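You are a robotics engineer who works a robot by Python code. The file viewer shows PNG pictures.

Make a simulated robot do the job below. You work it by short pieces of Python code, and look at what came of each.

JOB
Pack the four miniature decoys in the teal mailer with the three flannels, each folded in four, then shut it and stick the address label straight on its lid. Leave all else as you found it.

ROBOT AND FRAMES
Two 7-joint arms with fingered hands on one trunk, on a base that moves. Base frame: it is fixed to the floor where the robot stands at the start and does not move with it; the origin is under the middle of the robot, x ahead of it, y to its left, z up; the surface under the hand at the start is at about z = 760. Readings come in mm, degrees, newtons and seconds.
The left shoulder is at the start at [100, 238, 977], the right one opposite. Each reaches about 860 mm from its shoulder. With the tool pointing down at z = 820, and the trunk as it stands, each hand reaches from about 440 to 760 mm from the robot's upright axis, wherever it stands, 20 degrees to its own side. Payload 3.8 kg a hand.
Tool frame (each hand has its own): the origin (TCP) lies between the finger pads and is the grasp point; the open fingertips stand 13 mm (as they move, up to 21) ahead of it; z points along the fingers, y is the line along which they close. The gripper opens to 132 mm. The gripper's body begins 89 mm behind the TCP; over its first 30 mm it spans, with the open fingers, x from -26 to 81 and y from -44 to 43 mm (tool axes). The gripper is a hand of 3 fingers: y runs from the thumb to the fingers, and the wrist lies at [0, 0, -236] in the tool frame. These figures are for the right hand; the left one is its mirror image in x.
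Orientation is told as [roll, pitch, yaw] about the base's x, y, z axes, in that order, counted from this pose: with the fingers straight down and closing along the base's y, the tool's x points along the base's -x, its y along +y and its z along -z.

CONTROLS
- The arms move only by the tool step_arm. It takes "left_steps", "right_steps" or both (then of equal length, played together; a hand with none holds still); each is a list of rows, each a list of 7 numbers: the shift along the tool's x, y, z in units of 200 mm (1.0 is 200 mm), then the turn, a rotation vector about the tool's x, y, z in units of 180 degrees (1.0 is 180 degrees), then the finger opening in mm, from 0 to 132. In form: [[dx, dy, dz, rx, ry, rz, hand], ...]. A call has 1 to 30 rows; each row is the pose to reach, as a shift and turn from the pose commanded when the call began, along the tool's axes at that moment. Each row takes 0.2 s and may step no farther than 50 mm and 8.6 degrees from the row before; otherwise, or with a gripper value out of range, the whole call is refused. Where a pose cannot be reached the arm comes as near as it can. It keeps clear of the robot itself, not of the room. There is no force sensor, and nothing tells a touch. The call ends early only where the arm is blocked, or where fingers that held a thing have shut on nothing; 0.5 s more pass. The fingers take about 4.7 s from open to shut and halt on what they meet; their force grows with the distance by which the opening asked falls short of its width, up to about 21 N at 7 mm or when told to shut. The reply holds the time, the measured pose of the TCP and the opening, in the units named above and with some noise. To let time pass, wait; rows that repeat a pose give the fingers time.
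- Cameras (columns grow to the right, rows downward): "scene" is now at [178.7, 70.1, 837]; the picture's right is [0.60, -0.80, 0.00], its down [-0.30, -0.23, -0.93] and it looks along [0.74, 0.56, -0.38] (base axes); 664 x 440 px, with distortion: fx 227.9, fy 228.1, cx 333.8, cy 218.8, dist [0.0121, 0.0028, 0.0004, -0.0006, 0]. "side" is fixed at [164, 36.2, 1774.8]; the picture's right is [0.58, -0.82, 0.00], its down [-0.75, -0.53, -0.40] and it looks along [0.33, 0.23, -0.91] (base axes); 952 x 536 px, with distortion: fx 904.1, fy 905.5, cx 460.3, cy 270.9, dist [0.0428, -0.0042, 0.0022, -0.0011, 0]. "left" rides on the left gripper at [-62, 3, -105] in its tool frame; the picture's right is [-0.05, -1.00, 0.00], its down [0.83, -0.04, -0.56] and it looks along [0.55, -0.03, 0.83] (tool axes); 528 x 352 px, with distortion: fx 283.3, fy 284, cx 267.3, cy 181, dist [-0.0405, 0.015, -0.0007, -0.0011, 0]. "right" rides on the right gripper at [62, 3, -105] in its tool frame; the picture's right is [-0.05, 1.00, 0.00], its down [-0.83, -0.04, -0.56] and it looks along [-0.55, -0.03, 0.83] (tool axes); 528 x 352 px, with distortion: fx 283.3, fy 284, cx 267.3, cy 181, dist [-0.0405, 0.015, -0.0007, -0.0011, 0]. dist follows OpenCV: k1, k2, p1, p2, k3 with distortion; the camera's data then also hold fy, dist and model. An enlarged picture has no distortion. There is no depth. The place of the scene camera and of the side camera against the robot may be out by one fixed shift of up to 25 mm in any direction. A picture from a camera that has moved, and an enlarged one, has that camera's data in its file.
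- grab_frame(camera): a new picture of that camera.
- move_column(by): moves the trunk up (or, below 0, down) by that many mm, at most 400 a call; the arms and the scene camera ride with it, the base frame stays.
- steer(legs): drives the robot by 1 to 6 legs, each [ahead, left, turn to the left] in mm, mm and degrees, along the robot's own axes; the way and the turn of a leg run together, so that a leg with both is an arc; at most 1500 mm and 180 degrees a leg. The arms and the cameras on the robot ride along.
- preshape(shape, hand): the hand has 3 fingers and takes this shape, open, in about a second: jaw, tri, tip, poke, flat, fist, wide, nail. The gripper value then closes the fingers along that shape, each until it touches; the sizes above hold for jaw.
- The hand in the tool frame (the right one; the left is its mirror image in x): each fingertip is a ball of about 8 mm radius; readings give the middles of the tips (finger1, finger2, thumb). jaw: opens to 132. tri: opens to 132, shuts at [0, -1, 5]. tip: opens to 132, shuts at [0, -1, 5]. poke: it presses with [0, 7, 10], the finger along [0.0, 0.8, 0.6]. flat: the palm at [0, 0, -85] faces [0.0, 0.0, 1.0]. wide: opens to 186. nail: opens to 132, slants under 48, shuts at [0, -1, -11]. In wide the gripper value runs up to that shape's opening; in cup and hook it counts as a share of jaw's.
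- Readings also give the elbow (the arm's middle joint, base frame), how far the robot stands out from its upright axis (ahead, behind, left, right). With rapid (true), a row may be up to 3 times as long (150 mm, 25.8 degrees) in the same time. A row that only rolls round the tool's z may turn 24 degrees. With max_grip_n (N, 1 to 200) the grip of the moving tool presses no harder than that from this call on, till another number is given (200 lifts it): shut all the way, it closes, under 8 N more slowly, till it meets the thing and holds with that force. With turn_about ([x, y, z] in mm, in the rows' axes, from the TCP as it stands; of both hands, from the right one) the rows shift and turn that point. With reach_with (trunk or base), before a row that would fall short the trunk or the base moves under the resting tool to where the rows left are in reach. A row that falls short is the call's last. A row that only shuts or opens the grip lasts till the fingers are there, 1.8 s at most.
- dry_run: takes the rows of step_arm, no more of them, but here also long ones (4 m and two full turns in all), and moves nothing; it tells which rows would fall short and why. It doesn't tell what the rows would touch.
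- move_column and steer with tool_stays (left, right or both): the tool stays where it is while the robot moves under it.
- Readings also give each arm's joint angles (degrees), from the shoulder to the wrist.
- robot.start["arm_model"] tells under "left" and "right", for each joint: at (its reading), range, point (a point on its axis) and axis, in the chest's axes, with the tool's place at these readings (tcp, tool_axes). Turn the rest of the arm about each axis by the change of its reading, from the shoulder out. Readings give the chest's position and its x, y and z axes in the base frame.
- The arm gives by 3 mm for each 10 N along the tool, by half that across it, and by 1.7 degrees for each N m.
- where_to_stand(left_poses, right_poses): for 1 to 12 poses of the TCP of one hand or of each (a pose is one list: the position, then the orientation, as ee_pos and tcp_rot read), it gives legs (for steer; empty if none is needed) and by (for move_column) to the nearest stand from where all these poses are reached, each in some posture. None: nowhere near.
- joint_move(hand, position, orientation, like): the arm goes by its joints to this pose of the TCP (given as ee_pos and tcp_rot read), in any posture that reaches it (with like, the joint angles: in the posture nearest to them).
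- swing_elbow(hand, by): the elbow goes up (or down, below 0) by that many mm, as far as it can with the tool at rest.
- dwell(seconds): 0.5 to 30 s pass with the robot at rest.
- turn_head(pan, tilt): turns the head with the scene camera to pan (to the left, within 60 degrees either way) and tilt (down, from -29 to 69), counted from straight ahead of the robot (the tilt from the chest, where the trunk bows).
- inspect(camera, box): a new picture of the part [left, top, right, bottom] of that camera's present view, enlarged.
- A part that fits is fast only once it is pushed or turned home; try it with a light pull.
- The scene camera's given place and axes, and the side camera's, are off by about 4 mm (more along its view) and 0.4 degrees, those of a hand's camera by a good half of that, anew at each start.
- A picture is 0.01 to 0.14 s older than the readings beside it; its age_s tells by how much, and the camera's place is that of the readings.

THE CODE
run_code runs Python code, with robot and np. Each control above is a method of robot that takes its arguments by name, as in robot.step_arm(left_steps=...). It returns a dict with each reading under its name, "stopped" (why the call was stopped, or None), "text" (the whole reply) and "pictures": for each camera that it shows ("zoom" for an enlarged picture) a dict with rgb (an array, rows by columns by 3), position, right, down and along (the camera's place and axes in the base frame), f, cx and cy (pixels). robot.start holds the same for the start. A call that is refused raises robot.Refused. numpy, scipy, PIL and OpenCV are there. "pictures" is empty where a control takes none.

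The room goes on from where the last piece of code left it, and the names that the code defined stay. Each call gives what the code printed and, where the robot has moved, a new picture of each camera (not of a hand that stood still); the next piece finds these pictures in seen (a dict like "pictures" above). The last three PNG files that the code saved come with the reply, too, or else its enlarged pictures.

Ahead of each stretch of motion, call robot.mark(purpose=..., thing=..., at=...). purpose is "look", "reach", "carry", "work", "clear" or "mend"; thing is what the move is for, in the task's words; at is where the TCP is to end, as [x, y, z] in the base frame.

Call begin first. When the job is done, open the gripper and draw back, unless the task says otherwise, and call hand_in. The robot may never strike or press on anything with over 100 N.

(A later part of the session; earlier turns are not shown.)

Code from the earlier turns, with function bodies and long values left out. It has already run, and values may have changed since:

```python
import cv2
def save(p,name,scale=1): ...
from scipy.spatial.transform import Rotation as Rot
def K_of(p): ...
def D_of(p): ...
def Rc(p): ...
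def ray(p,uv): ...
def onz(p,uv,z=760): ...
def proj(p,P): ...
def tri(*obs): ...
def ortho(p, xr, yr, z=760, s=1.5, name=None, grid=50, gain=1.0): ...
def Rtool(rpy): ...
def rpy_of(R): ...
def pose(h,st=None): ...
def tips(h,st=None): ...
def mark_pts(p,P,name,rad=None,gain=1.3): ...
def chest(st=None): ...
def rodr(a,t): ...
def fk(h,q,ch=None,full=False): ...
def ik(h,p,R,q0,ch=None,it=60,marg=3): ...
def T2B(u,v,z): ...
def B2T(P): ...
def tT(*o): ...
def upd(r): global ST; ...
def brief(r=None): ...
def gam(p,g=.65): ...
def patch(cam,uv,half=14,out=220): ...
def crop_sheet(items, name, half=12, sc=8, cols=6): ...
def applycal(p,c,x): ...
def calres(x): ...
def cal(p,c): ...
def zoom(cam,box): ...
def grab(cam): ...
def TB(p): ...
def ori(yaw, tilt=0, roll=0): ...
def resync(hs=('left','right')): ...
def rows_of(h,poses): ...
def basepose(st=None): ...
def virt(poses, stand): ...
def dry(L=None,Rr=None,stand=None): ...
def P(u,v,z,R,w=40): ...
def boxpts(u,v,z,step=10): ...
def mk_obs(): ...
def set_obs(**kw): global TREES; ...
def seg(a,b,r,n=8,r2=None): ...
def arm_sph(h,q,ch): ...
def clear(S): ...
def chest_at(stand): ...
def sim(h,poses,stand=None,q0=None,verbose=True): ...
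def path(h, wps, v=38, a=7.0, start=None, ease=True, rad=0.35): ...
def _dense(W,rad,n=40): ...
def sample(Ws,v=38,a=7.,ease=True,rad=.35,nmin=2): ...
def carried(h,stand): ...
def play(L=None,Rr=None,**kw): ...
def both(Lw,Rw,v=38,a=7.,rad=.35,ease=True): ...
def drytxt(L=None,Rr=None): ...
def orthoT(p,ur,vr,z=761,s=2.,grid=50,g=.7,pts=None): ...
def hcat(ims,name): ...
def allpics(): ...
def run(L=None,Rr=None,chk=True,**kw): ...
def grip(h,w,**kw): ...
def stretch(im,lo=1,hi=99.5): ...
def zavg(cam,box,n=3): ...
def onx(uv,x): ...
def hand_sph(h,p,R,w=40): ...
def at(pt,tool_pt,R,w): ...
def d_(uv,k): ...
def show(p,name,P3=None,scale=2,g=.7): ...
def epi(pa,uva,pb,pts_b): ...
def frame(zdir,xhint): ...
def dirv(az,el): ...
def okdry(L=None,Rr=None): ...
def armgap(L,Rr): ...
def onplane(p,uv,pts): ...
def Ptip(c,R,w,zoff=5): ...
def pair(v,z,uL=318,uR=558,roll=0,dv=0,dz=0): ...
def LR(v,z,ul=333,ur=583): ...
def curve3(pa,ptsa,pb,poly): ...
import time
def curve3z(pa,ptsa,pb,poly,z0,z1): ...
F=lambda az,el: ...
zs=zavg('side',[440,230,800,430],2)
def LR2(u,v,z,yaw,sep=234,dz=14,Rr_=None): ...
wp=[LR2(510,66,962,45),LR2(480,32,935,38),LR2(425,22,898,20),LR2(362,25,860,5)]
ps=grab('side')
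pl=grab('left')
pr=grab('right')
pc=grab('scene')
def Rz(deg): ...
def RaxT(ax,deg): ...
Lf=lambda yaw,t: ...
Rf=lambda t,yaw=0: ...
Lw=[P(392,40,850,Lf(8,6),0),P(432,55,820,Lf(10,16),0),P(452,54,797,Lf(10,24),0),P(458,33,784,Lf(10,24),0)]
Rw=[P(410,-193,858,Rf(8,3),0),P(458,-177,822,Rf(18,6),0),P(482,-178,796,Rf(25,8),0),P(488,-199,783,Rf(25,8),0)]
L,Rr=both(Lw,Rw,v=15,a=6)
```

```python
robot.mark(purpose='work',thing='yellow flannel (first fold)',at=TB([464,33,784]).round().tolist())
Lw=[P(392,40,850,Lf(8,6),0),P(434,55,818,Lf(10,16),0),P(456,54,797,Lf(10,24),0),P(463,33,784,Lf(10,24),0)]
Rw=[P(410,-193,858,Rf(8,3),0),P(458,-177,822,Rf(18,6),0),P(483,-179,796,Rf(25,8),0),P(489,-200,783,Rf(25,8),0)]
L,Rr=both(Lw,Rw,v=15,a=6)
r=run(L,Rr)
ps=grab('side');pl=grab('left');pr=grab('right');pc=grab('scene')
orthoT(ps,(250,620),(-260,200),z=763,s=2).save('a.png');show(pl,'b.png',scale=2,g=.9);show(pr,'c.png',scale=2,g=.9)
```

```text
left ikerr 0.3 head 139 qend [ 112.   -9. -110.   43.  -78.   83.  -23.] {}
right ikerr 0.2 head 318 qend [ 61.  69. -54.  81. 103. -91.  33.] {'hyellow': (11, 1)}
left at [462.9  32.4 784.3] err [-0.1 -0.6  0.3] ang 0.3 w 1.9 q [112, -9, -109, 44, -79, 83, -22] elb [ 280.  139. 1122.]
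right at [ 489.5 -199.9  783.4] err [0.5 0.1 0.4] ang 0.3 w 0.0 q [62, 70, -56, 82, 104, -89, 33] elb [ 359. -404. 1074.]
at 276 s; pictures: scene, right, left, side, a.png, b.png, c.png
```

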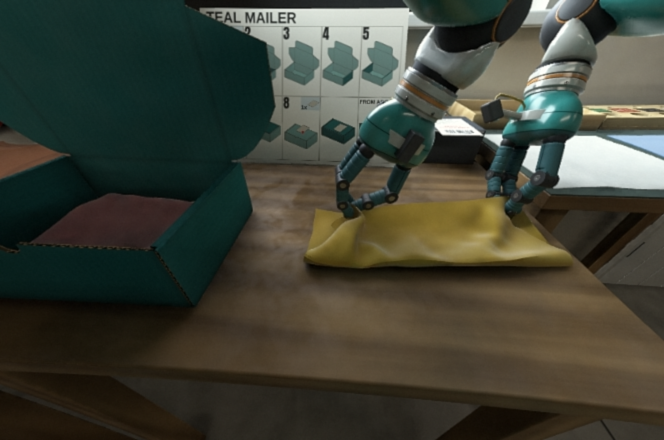

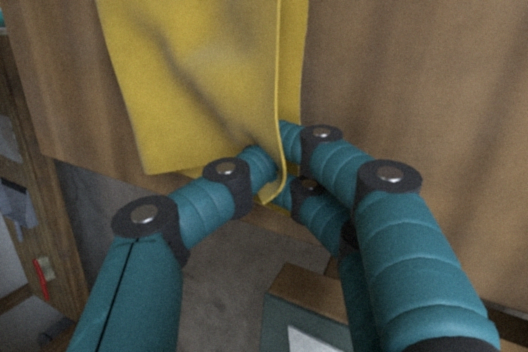

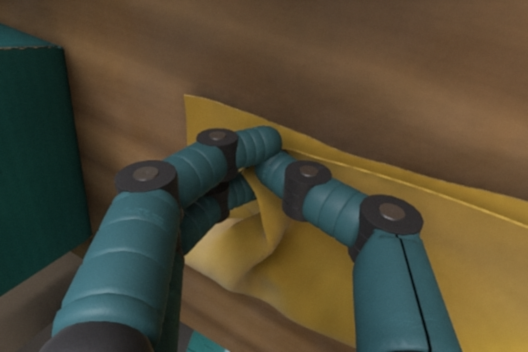

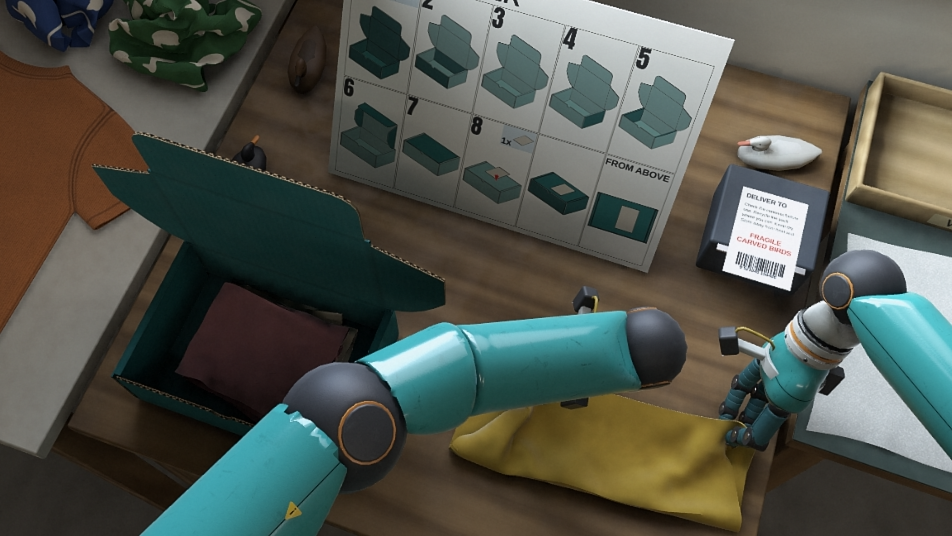

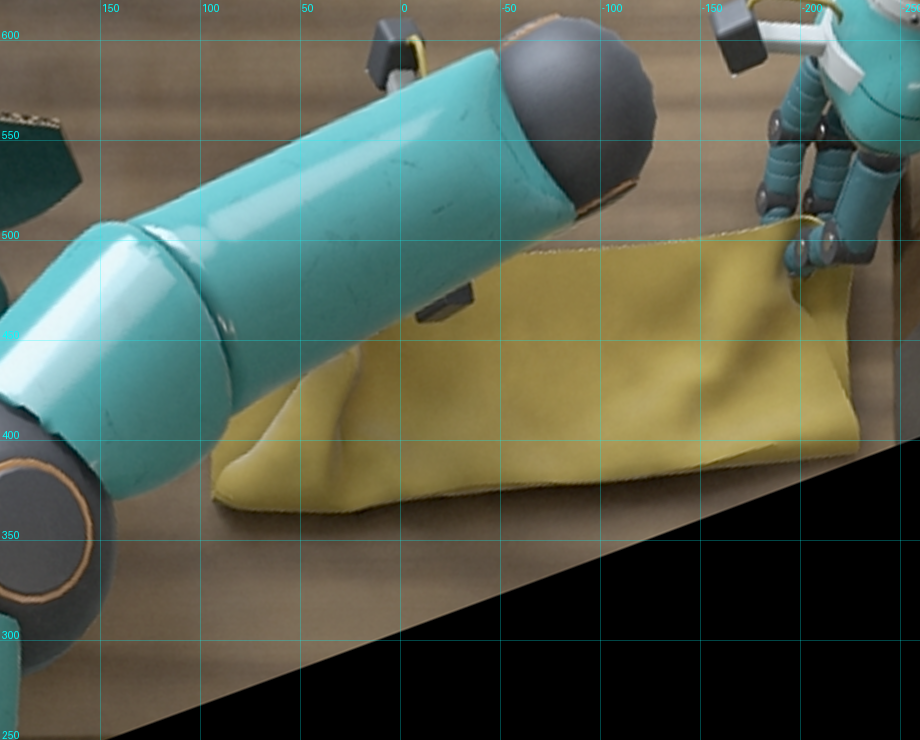

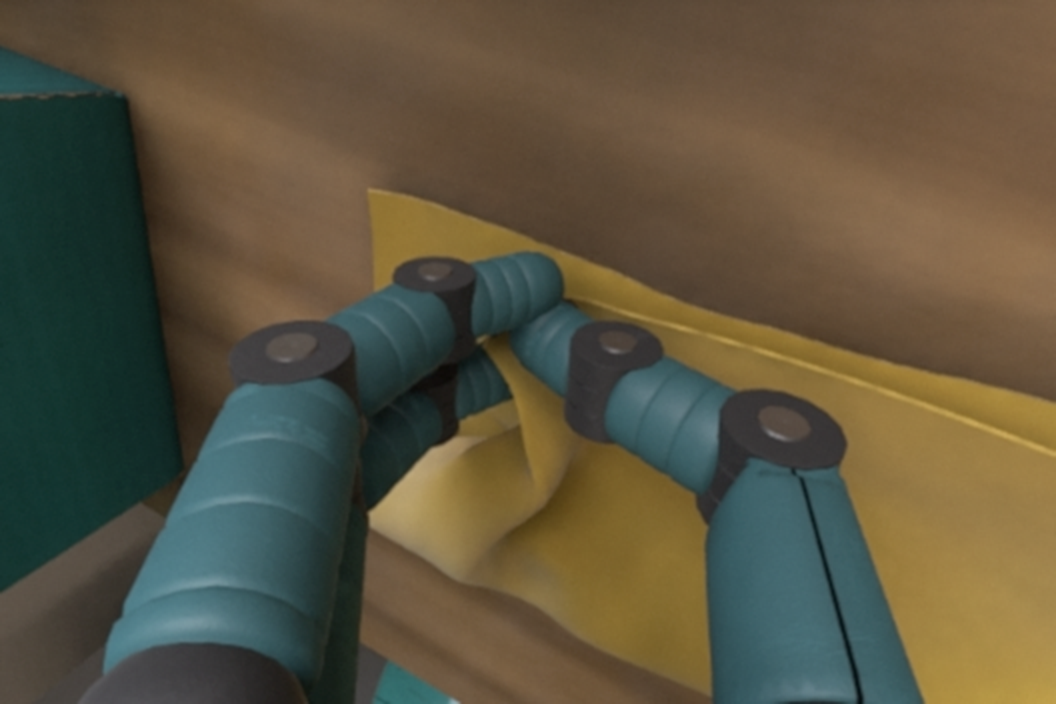

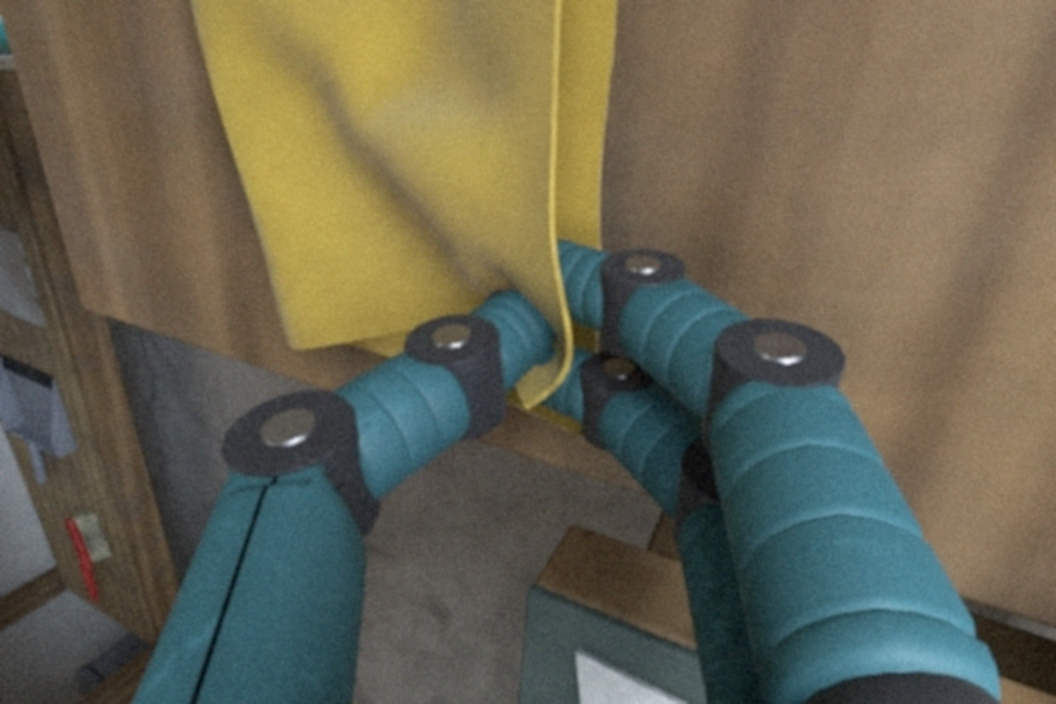

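```python
zl=zavg('left',[160,80,380,300],3);zc=zavg('scene',[295,180,405,275],4)
hcat([cv2.resize(np.array(gam(zl,.8)),None,fx=2,fy=2,interpolation=cv2.INTER_CUBIC)],'a.png');hcat([cv2.resize(np.array(gam(zc,.6)),None,fx=2,fy=2,interpolation=cv2.INTER_CUBIC)],'b.png')
```

```text
at 276 s; pictures: a.png, b.png
```

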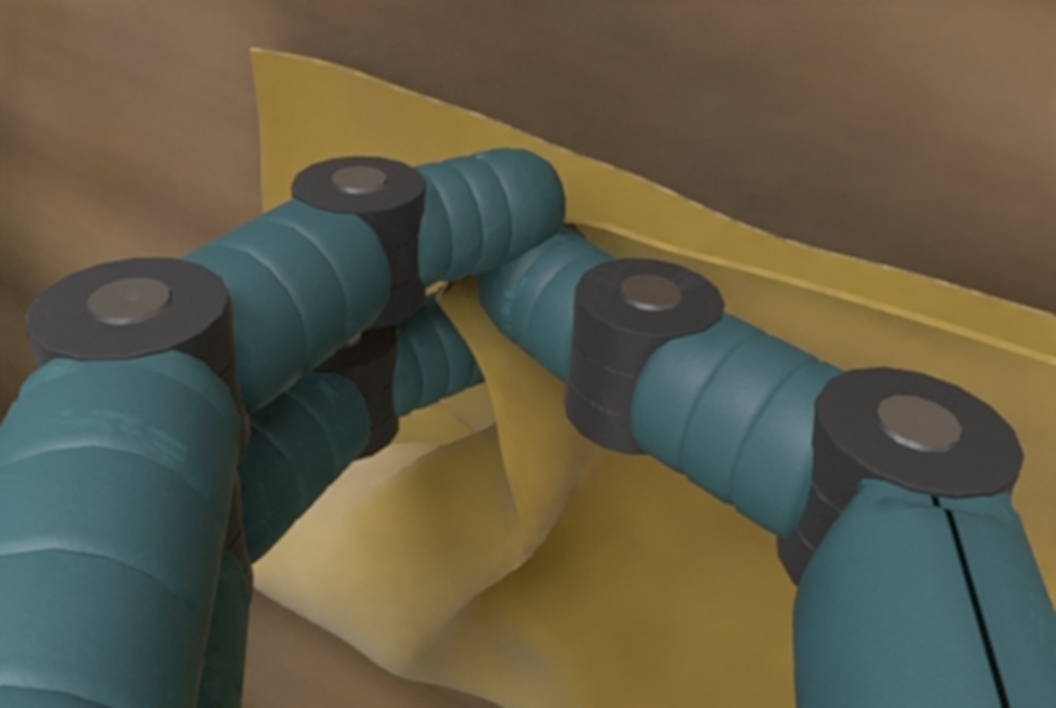

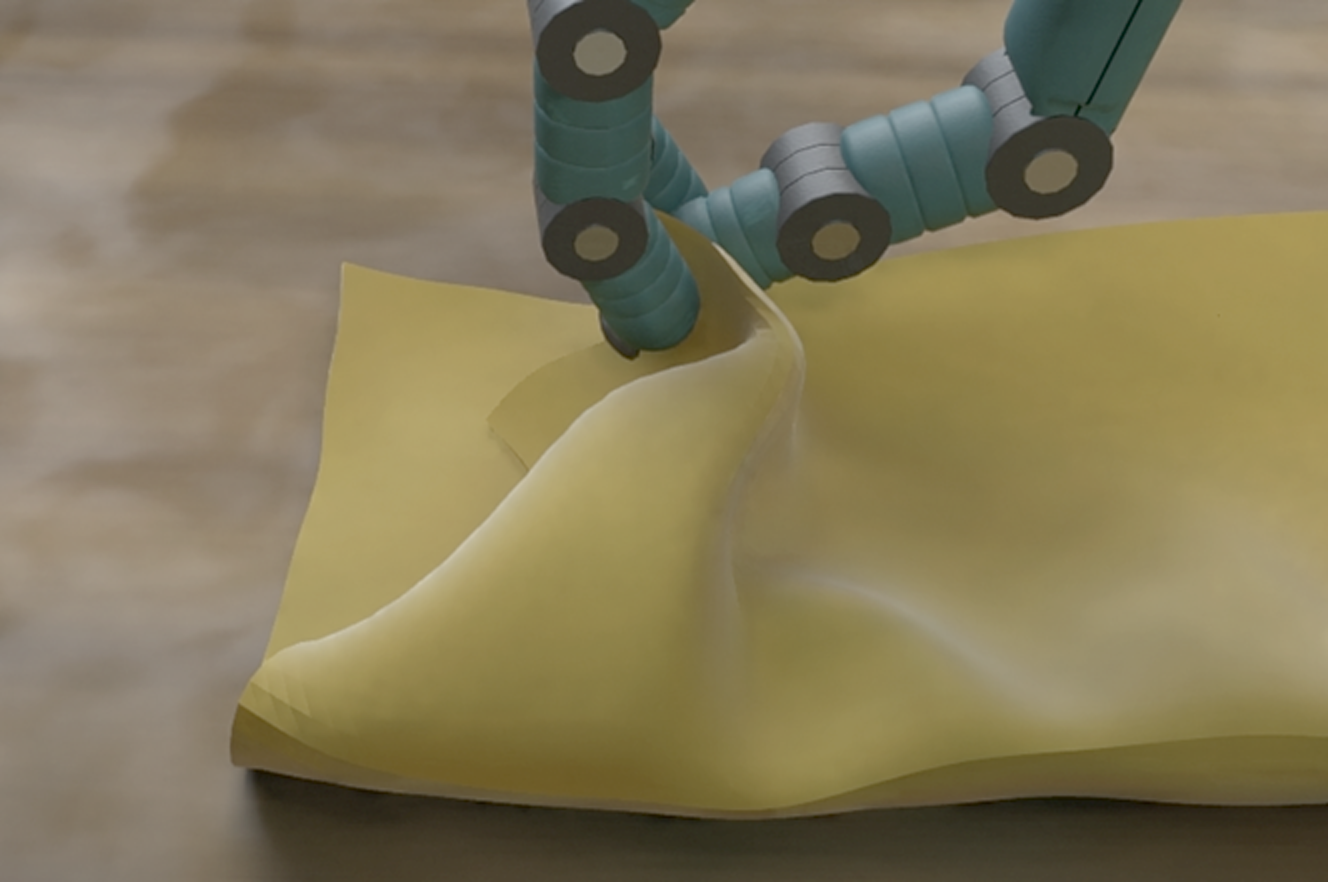

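```python
robot.mark(purpose='clear',thing='yellow flannel',at=TB([455,25,825]).round().tolist())
grip(['left','right'],26)
robot.mark(purpose='reach',thing='yellow flannel (middle of the strip)',at=TB([430,-66,775]).round().tolist())
Lw=[P(466,40,806,Lf(10,22),32),P(455,15,835,Lf(8,12),42),P(432,-60,825,ori(5),50),P(430,-66,806,ori(5),50)]
Rw=[P(503,-200,798,Rf(25,8),28),P(525,-205,835,Rf(15,8),28),P(545,-225,890,Rf(0,4),40),P(550,-228,900,Rf(0,4),46)]
L,Rr=both(Lw,Rw,v=22,a=6)
print(len(L));armgap(L,Rr)
r=run(L,Rr)
ps=grab('side');pl=grab('left');pr=grab('right');pc=grab('scene')
hcat([np.array(orthoT(p,(320,560),(-260,140),z=765,s=2.2)) for p in (ps,pc)],'a.png')
```

```text
left grip 25.9 [[-12.0, 20.6, 5.3], [11.9, 21.1, 4.3], [0.6, -21.1, 3.3]] err [ 0.  -0.3  0.7] t 276.8 None
right grip 27.4 [[12.8, 20.9, 5.6], [-11.5, 21.0, 4.9], [-0.2, -22.9, 4.1]] err [0.4 0.  0.5] t 276.8 None
9
arm gap (92, 0) pinch distance [239, 240, 234, 226, 218, 213, 211, 218, 222]
left ikerr 0.3 head 154 qend [114.  -0. -98.  62. -77.  68. -19.] {'hyellow': (31, 8)}
right ikerr 0.2 head 418 qend [ 63.  88. -48.  98. 101. -77.  38.] {}
left at [429.9 -66.3 805.9] err [-0.1 -0.3 -0.1] ang 0.2 w 49.8 q [113, -1, -98, 62, -77, 68, -19] elb [ 290.  176. 1149.]
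right at [ 550.6 -228.4  900.3] err [ 0.6 -0.4  0.3] ang 0.3 w 45.8 q [63, 88, -48, 98, 101, -77, 37] elb [ 316. -458. 1157.]
at 279 s; pictures: scene, right, left, side, a.png
```

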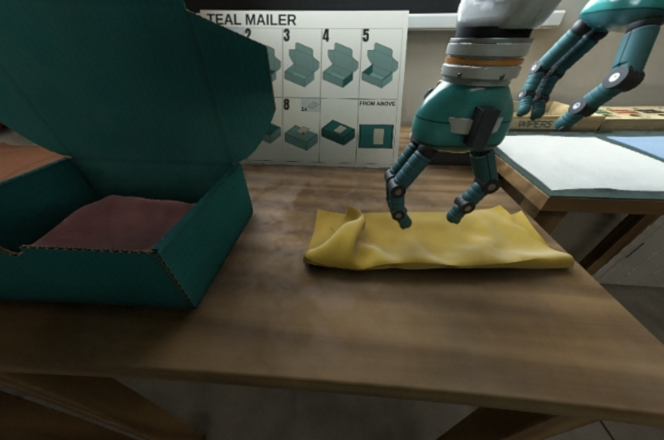

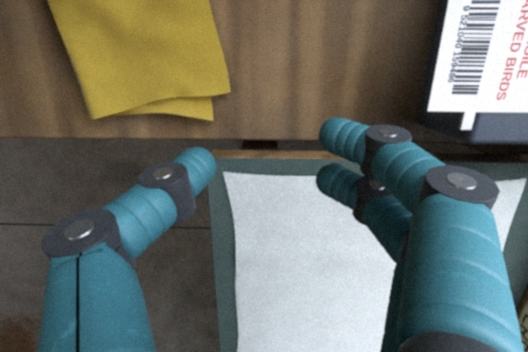

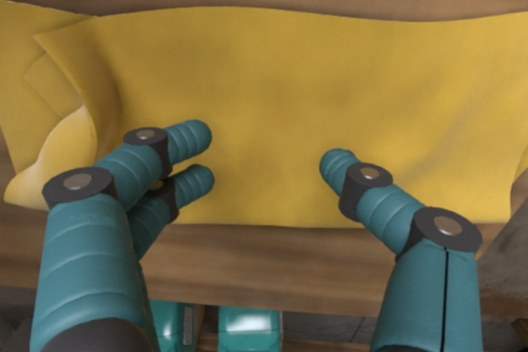

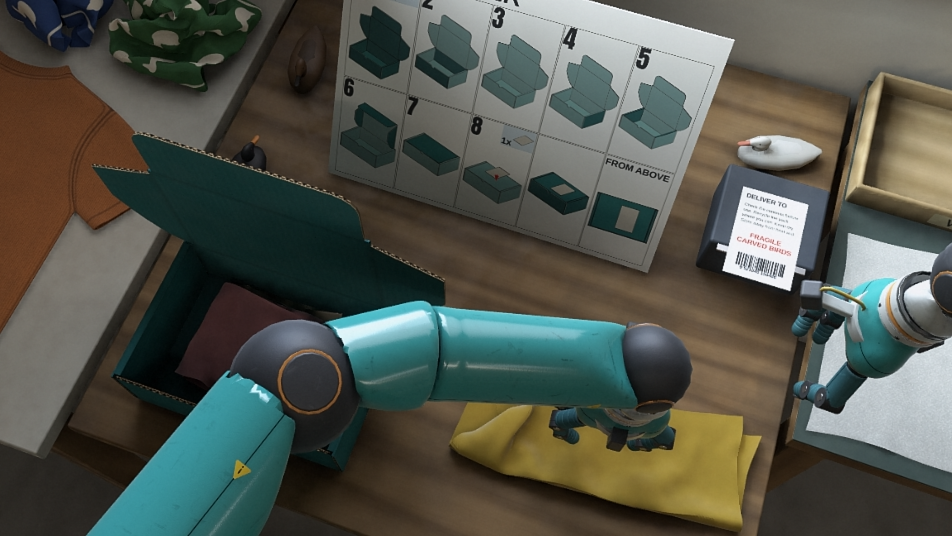

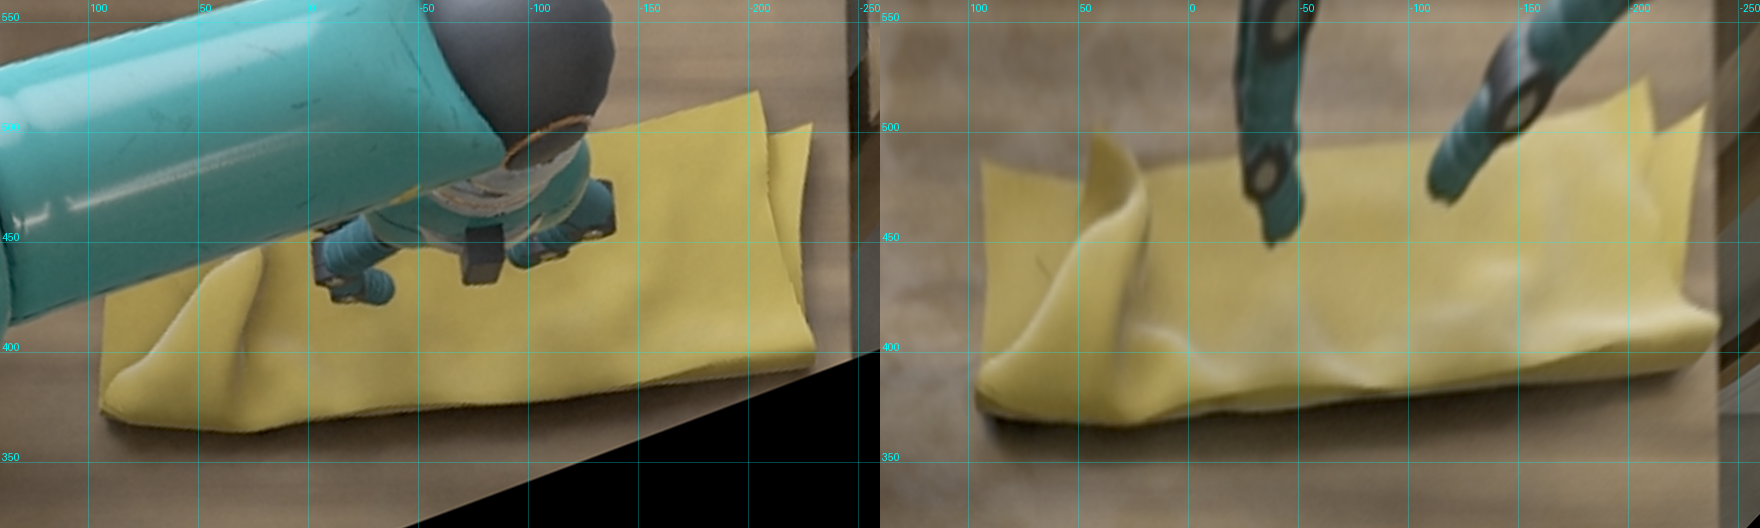

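```python
L=path('left',[P(430,-61,790,ori(5),50),P(430,-61,773.5,ori(5),50)],v=12)
play(L,None)
grip('left',0)
pl=grab('left');show(pl,'a.png',scale=2,g=.9)
```

```text
left at [430.6 -61.1 776.8] err [ 0.6 -0.1  3.3] ang 0.4 w 50.6 q [110, -2, -100, 60, -79, 66, -20] elb [ 288.  176. 1130.]
left grip 3.0 [[-11.5, -0.5, 4.1], [11.6, -0.8, 3.2], [0.2, -15.4, 2.8]] err [ 0.7 -0.7  2.6] t 284.1 None
at 284 s; pictures: scene, left, side, a.png
```

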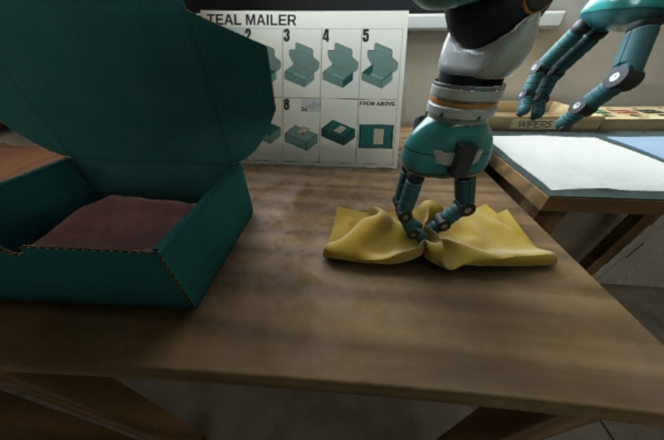

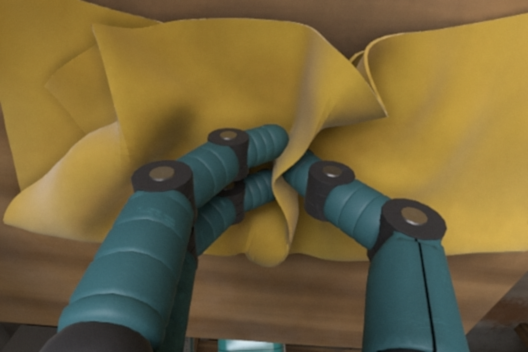

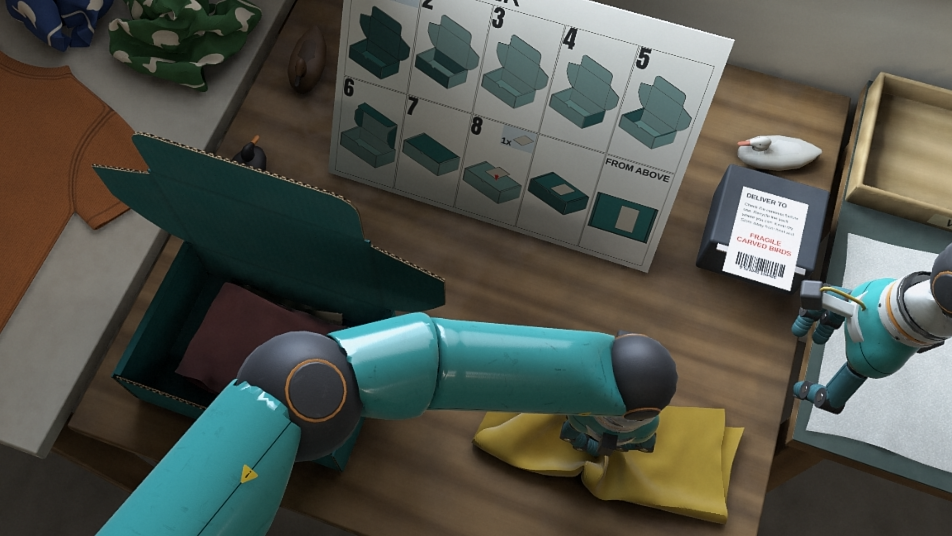

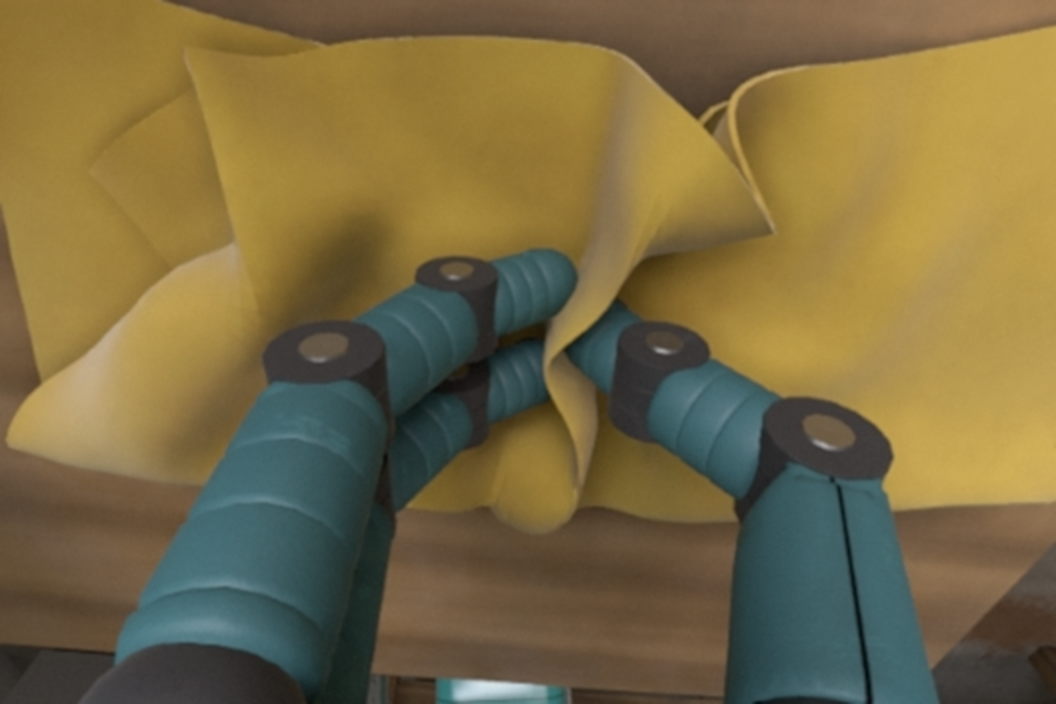

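```python
robot.mark(purpose='carry',thing='yellow flannel (second fold, to the mailer)',at=TB([380,90,985]).round().tolist())
Lw=[P(428,-60,830,ori(5),0),P(410,-35,930,ori(4),0),P(380,90,985,ori(0),0)]
L=path('left',Lw,v=32)
r=run(L,None)
time.sleep(1)
pl=grab('left');show(pl,'a.png',scale=2,g=.9)
zc=zavg('scene',[170,0,410,240],2);hcat([cv2.resize(np.array(gam(zc,.55)),None,fx=2,fy=2,interpolation=cv2.INTER_CUBIC)],'b.png')
```

```text
left ikerr 0.2 head 174 qend [125.  38. -89. 102. -70.  77. -20.] {'hyellow': (33, 0)}
left at [379.3  90.4 985.3] err [-0.7  0.4  0.3] ang 0.2 w 2.4 q [126, 38, -90, 102, -70, 76, -20] elb [ 253.  355. 1284.]
at 288 s; pictures: scene, left, side, a.png, b.png
```

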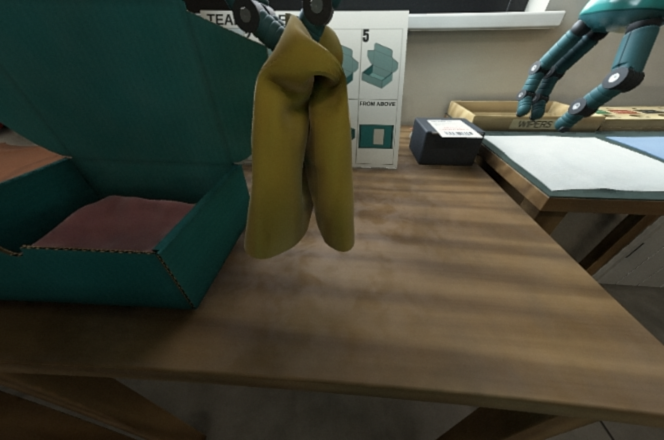

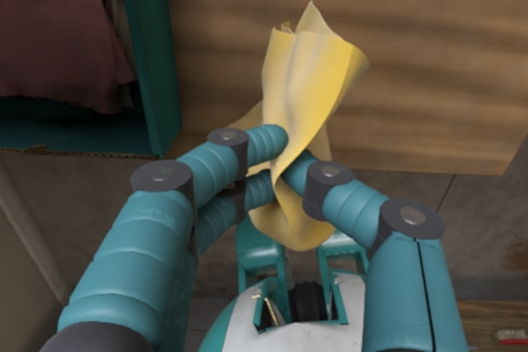

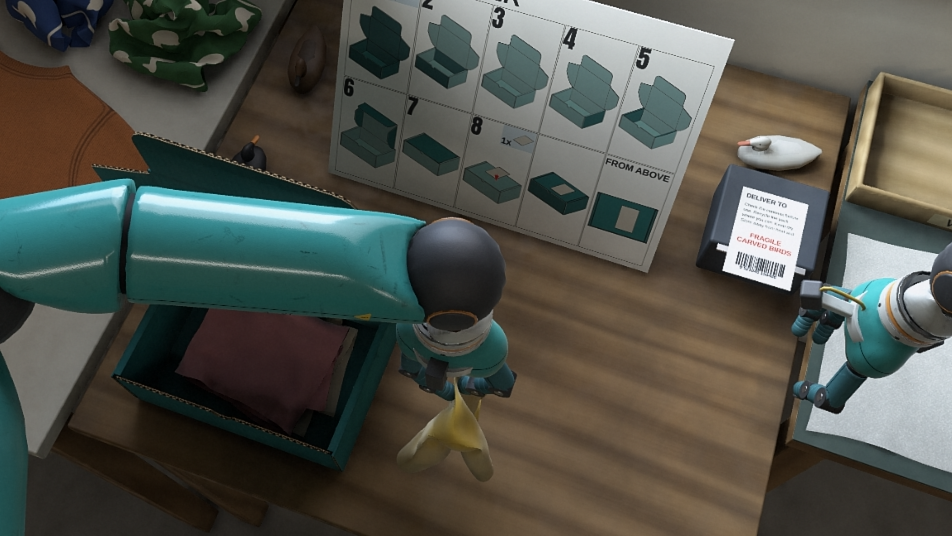

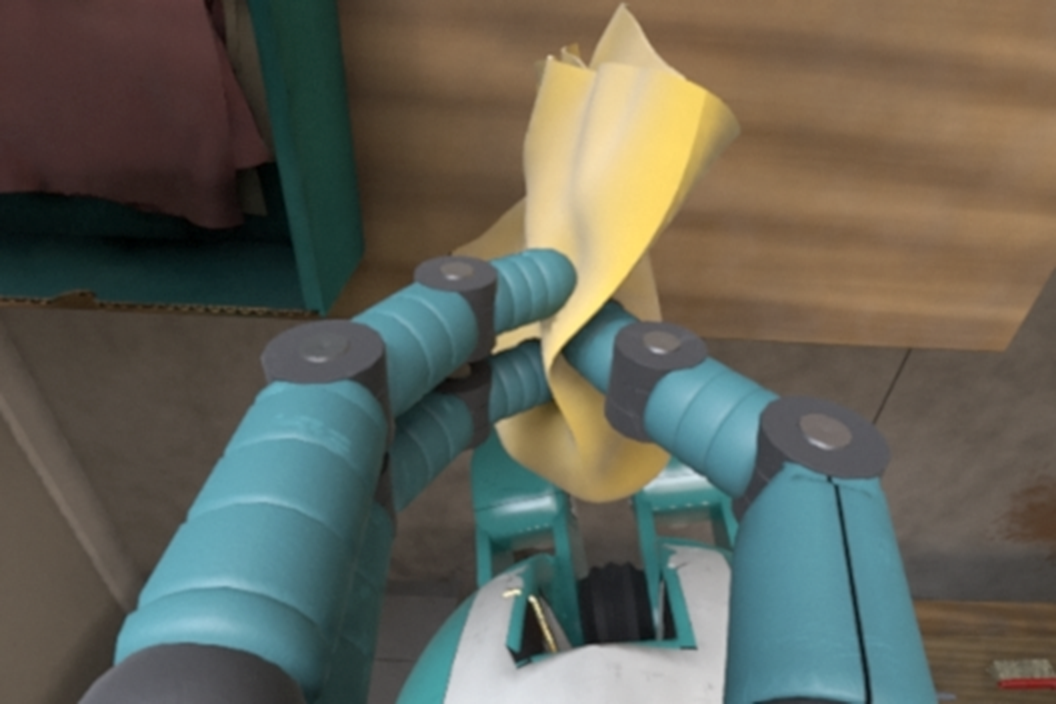

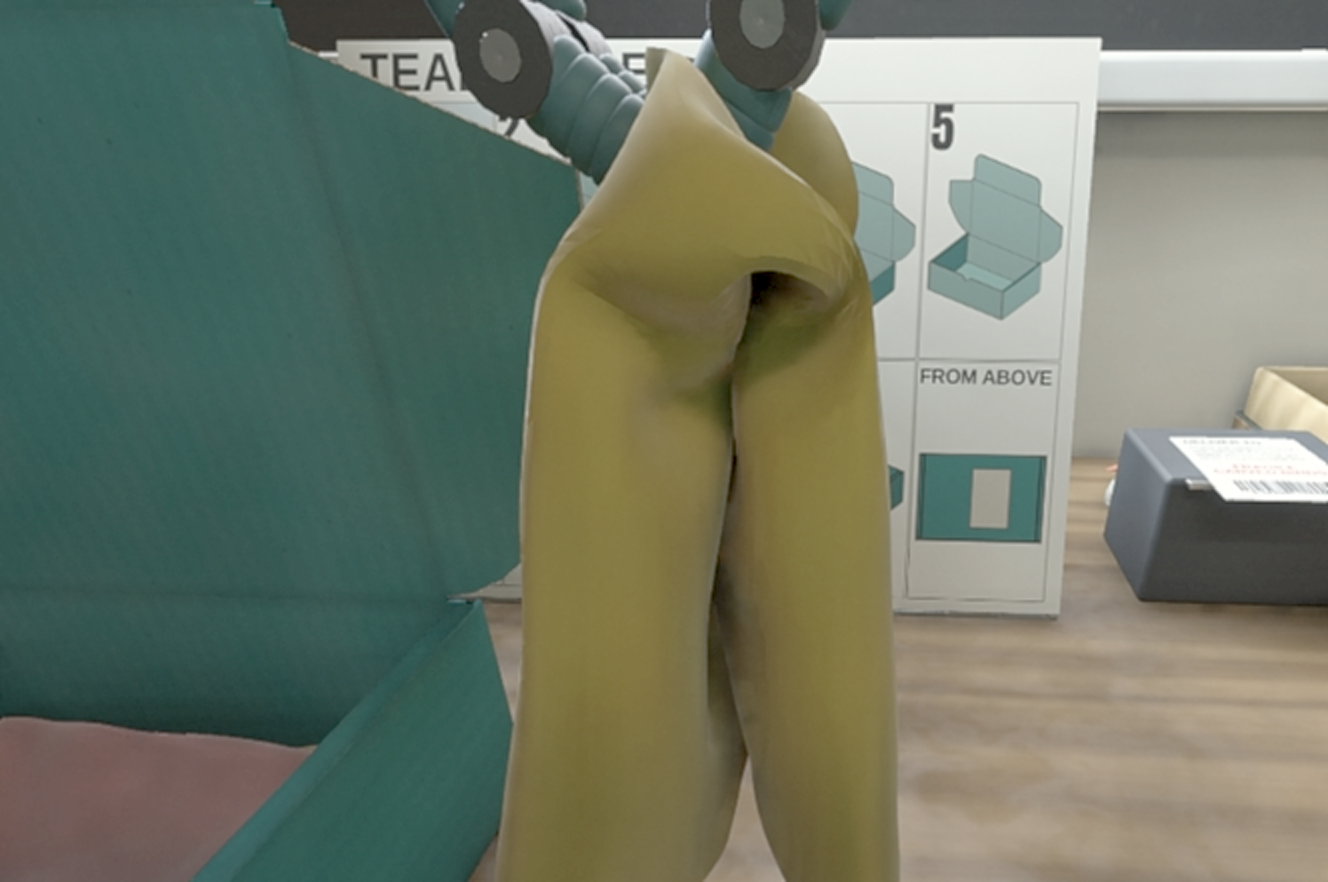

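```python
pc=grab('scene');ps=grab('side');pl=grab('left')
print(tT((pc,(255,257)),(ps,(405,468))),tT((pc,(345,250)),(ps,(488,480))))
for z in (820,840,860): print([B2T(onz(pl,uv,z)).round(0).tolist() for uv in [(312,2),(285,23),(275,29)]])
Lg=lambda t,yaw=0: RaxT([1,0,0],-t)@ori(yaw)
U0=384
Lw=[P(382,140,950,Lg(0),0),P(U0,230,897,Lg(8),0),P(U0,305,850,Lg(17),0),P(U0,342,813,Lg(16),0),P(U0,356,806,Lg(6),0)]
L=path('left',Lw,v=24)
print(len(L));sim('left',L+[P(U0,356,806,Lg(4),20),P(U0,366,830,Lg(2),20)]);print(dry(L,None)['text'][:100])
```

```text
(array([320., 123., 830.]), [0.7, 0.7]) (array([340.,  41., 824.]), [3.2, 3.2])
[[441.0, 56.0, 820.0], [425.0, 77.0, 820.0], [419.0, 85.0, 820.0]]
[[442.0, 59.0, 840.0], [426.0, 78.0, 840.0], [421.0, 86.0, 840.0]]
[[442.0, 62.0, 860.0], [428.0, 79.0, 860.0], [423.0, 86.0, 860.0]]
16
left ikerr 0.2 head 228 qend [ 102.   67. -101.  101.  -83.   62.  -54.] {'hbox': (21, 16), 'hlid': (6, 6)}
every row is in reach
left fingertips at the last pose, as now bent (base frame): [[291.0, 445.0, 80
at 289 s; pictures: scene, side
```

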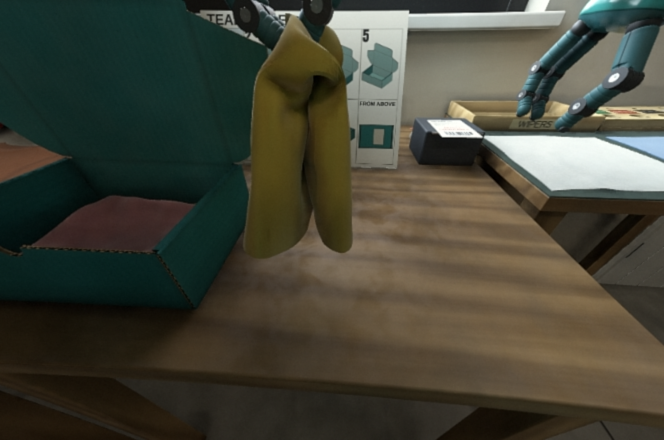

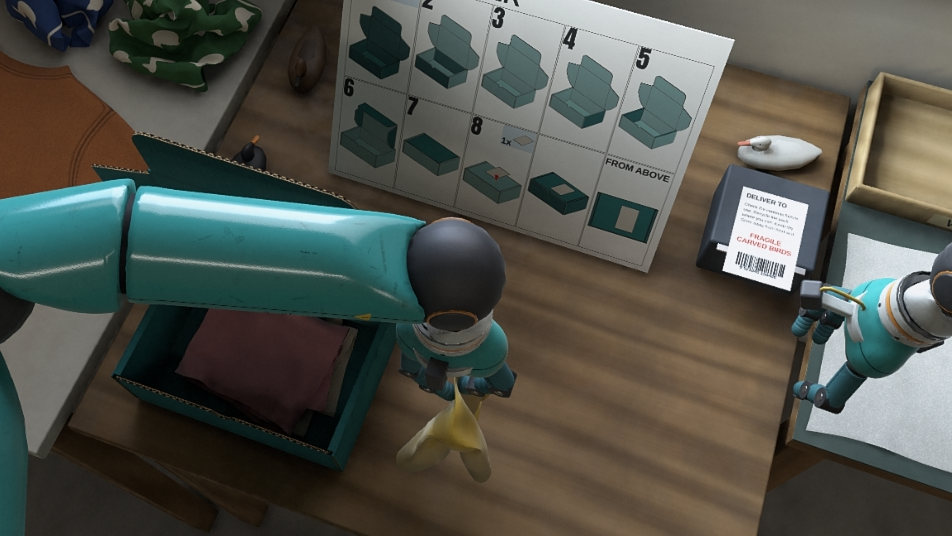

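```python
Lg=lambda t,b=7: RaxT([1,0,0],-t)@RaxT([0,1,0],-b)@ori(0)
print(B2T(Lg(10)[:,2]).round(2))
U0=390
robot.mark(purpose='carry',thing='yellow flannel (into the mailer)',at=TB([U0,362,808]).round().tolist())
Lw=[P(386,140,952,Lg(0),0),P(U0,230,899,Lg(8),0),P(U0,307,852,Lg(17),0),P(U0,346,815,Lg(16),0),P(U0,362,808,Lg(6),0)]
L=path('left',Lw,v=24)
r=run(L,None)
pl=grab('left');show(pl,'a.png',scale=2,g=.6)
zs=zavg('side',[100,270,520,490],3);hcat([gam(zs,.5)],'b.png')
```

```text
[ 0.12 -0.17 -0.98]
left ikerr 0.0 head 226 qend [  99.   69. -102.  104.  -88.   51.  -52.] {'hbox': (18, 15), 'hlid': (14, 15)}
left at [390.3 361.9 808.4] err [ 0.3 -0.1  0.4] ang 0.3 w 2.2 q [99, 69, -101, 104, -88, 52, -52] elb [ 137.  521. 1187.]
at 292 s; pictures: scene, left, side, a.png, b.png
```

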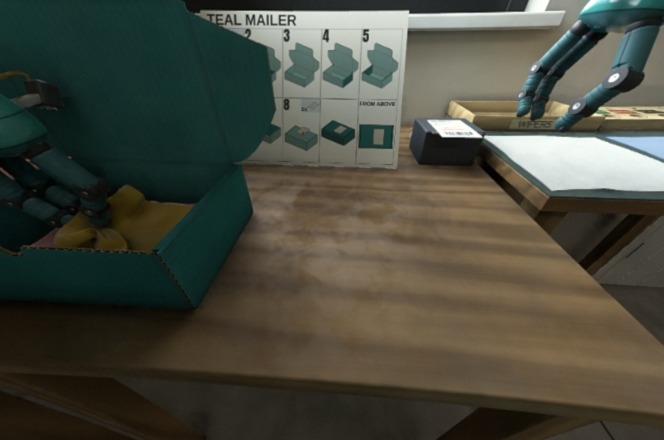

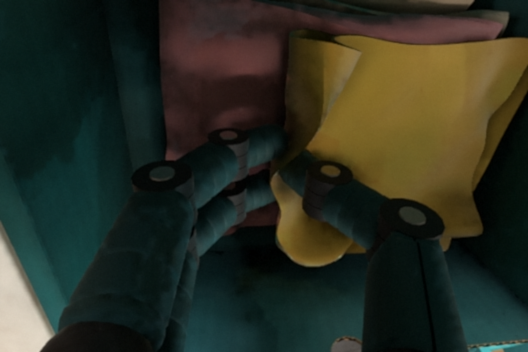

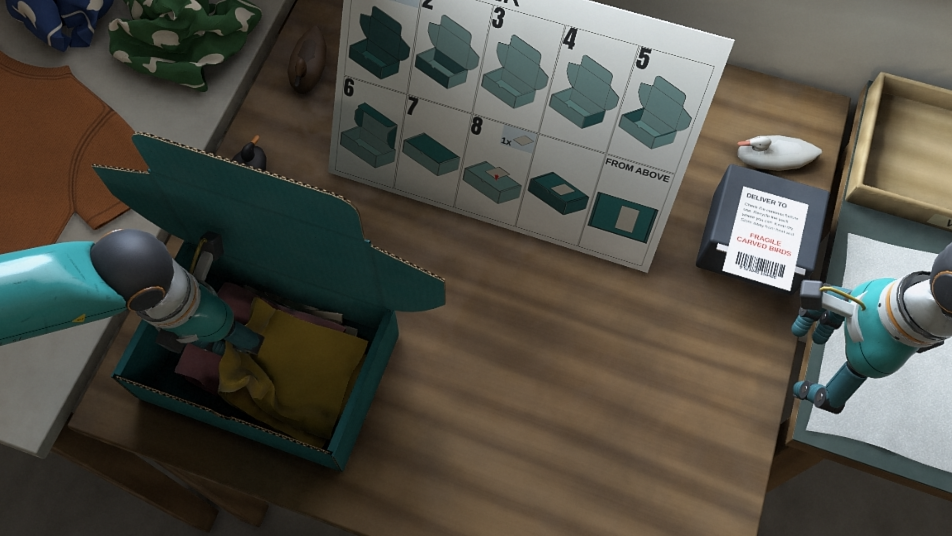

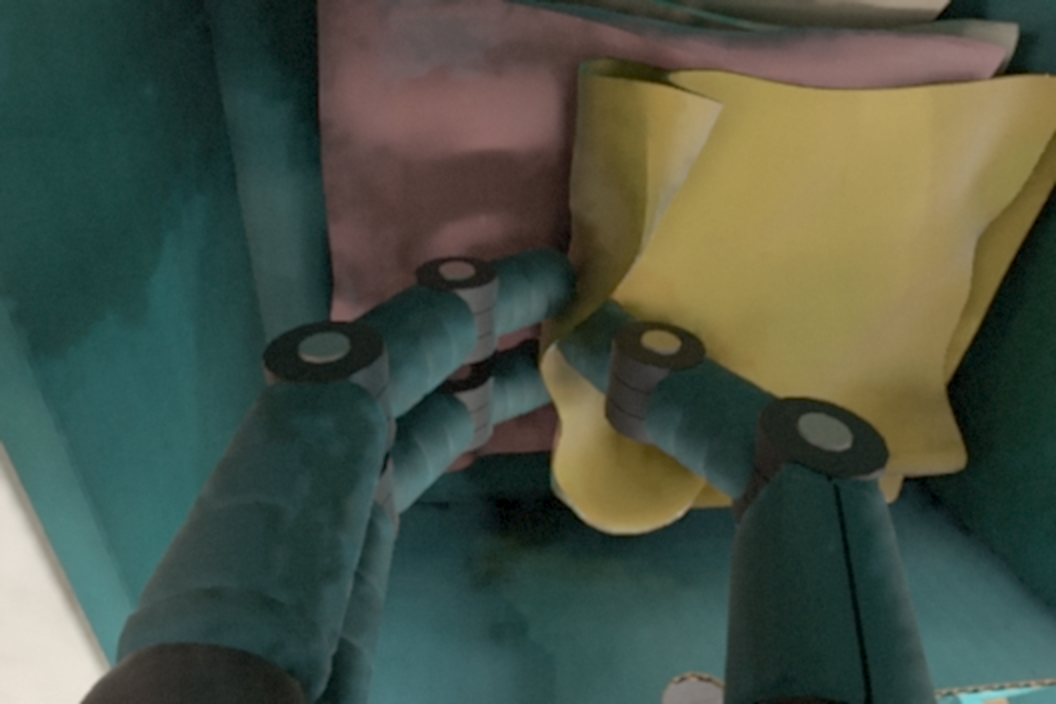

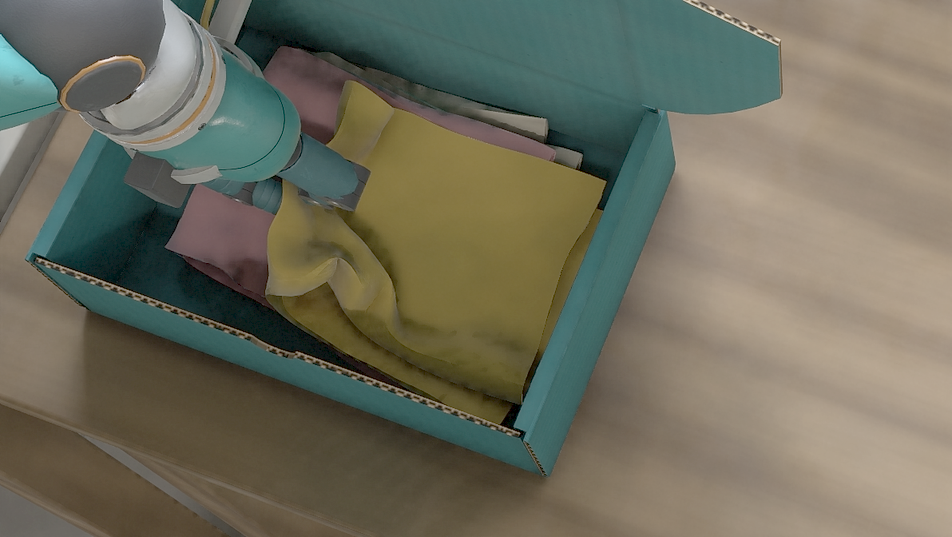

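```python
robot.mark(purpose='carry',thing='yellow flannel (into the mailer)',at=TB([396,383,810]).round().tolist())
Lw=[P(393,373,820,Lg(3,9),0),P(396,383,810,Lg(0,10),0)]
L=path('left',Lw,v=9)
sim('left',L+[P(396,383,810,Lg(0,10),18)])
r=play(L,None)
pl=grab('left');show(pl,'a.png',scale=2,g=.6)
zs=zavg('side',[100,270,520,490],3);hcat([gam(zs,.5)],'b.png')
```

```text
left ikerr 0.3 head 379 qend [ 100.   70. -103.  106.  -97.   52.  -47.] {'hbox': (0, 5), 'hlid': (14, 0)}
left at [396.7 383.5 810.4] err [0.7 0.5 0.4] ang 0.3 w 2.2 q [100, 70, -103, 105, -97, 52, -47] elb [ 135.  522. 1191.]
at 294 s; pictures: scene, left, side, a.png, b.png
```

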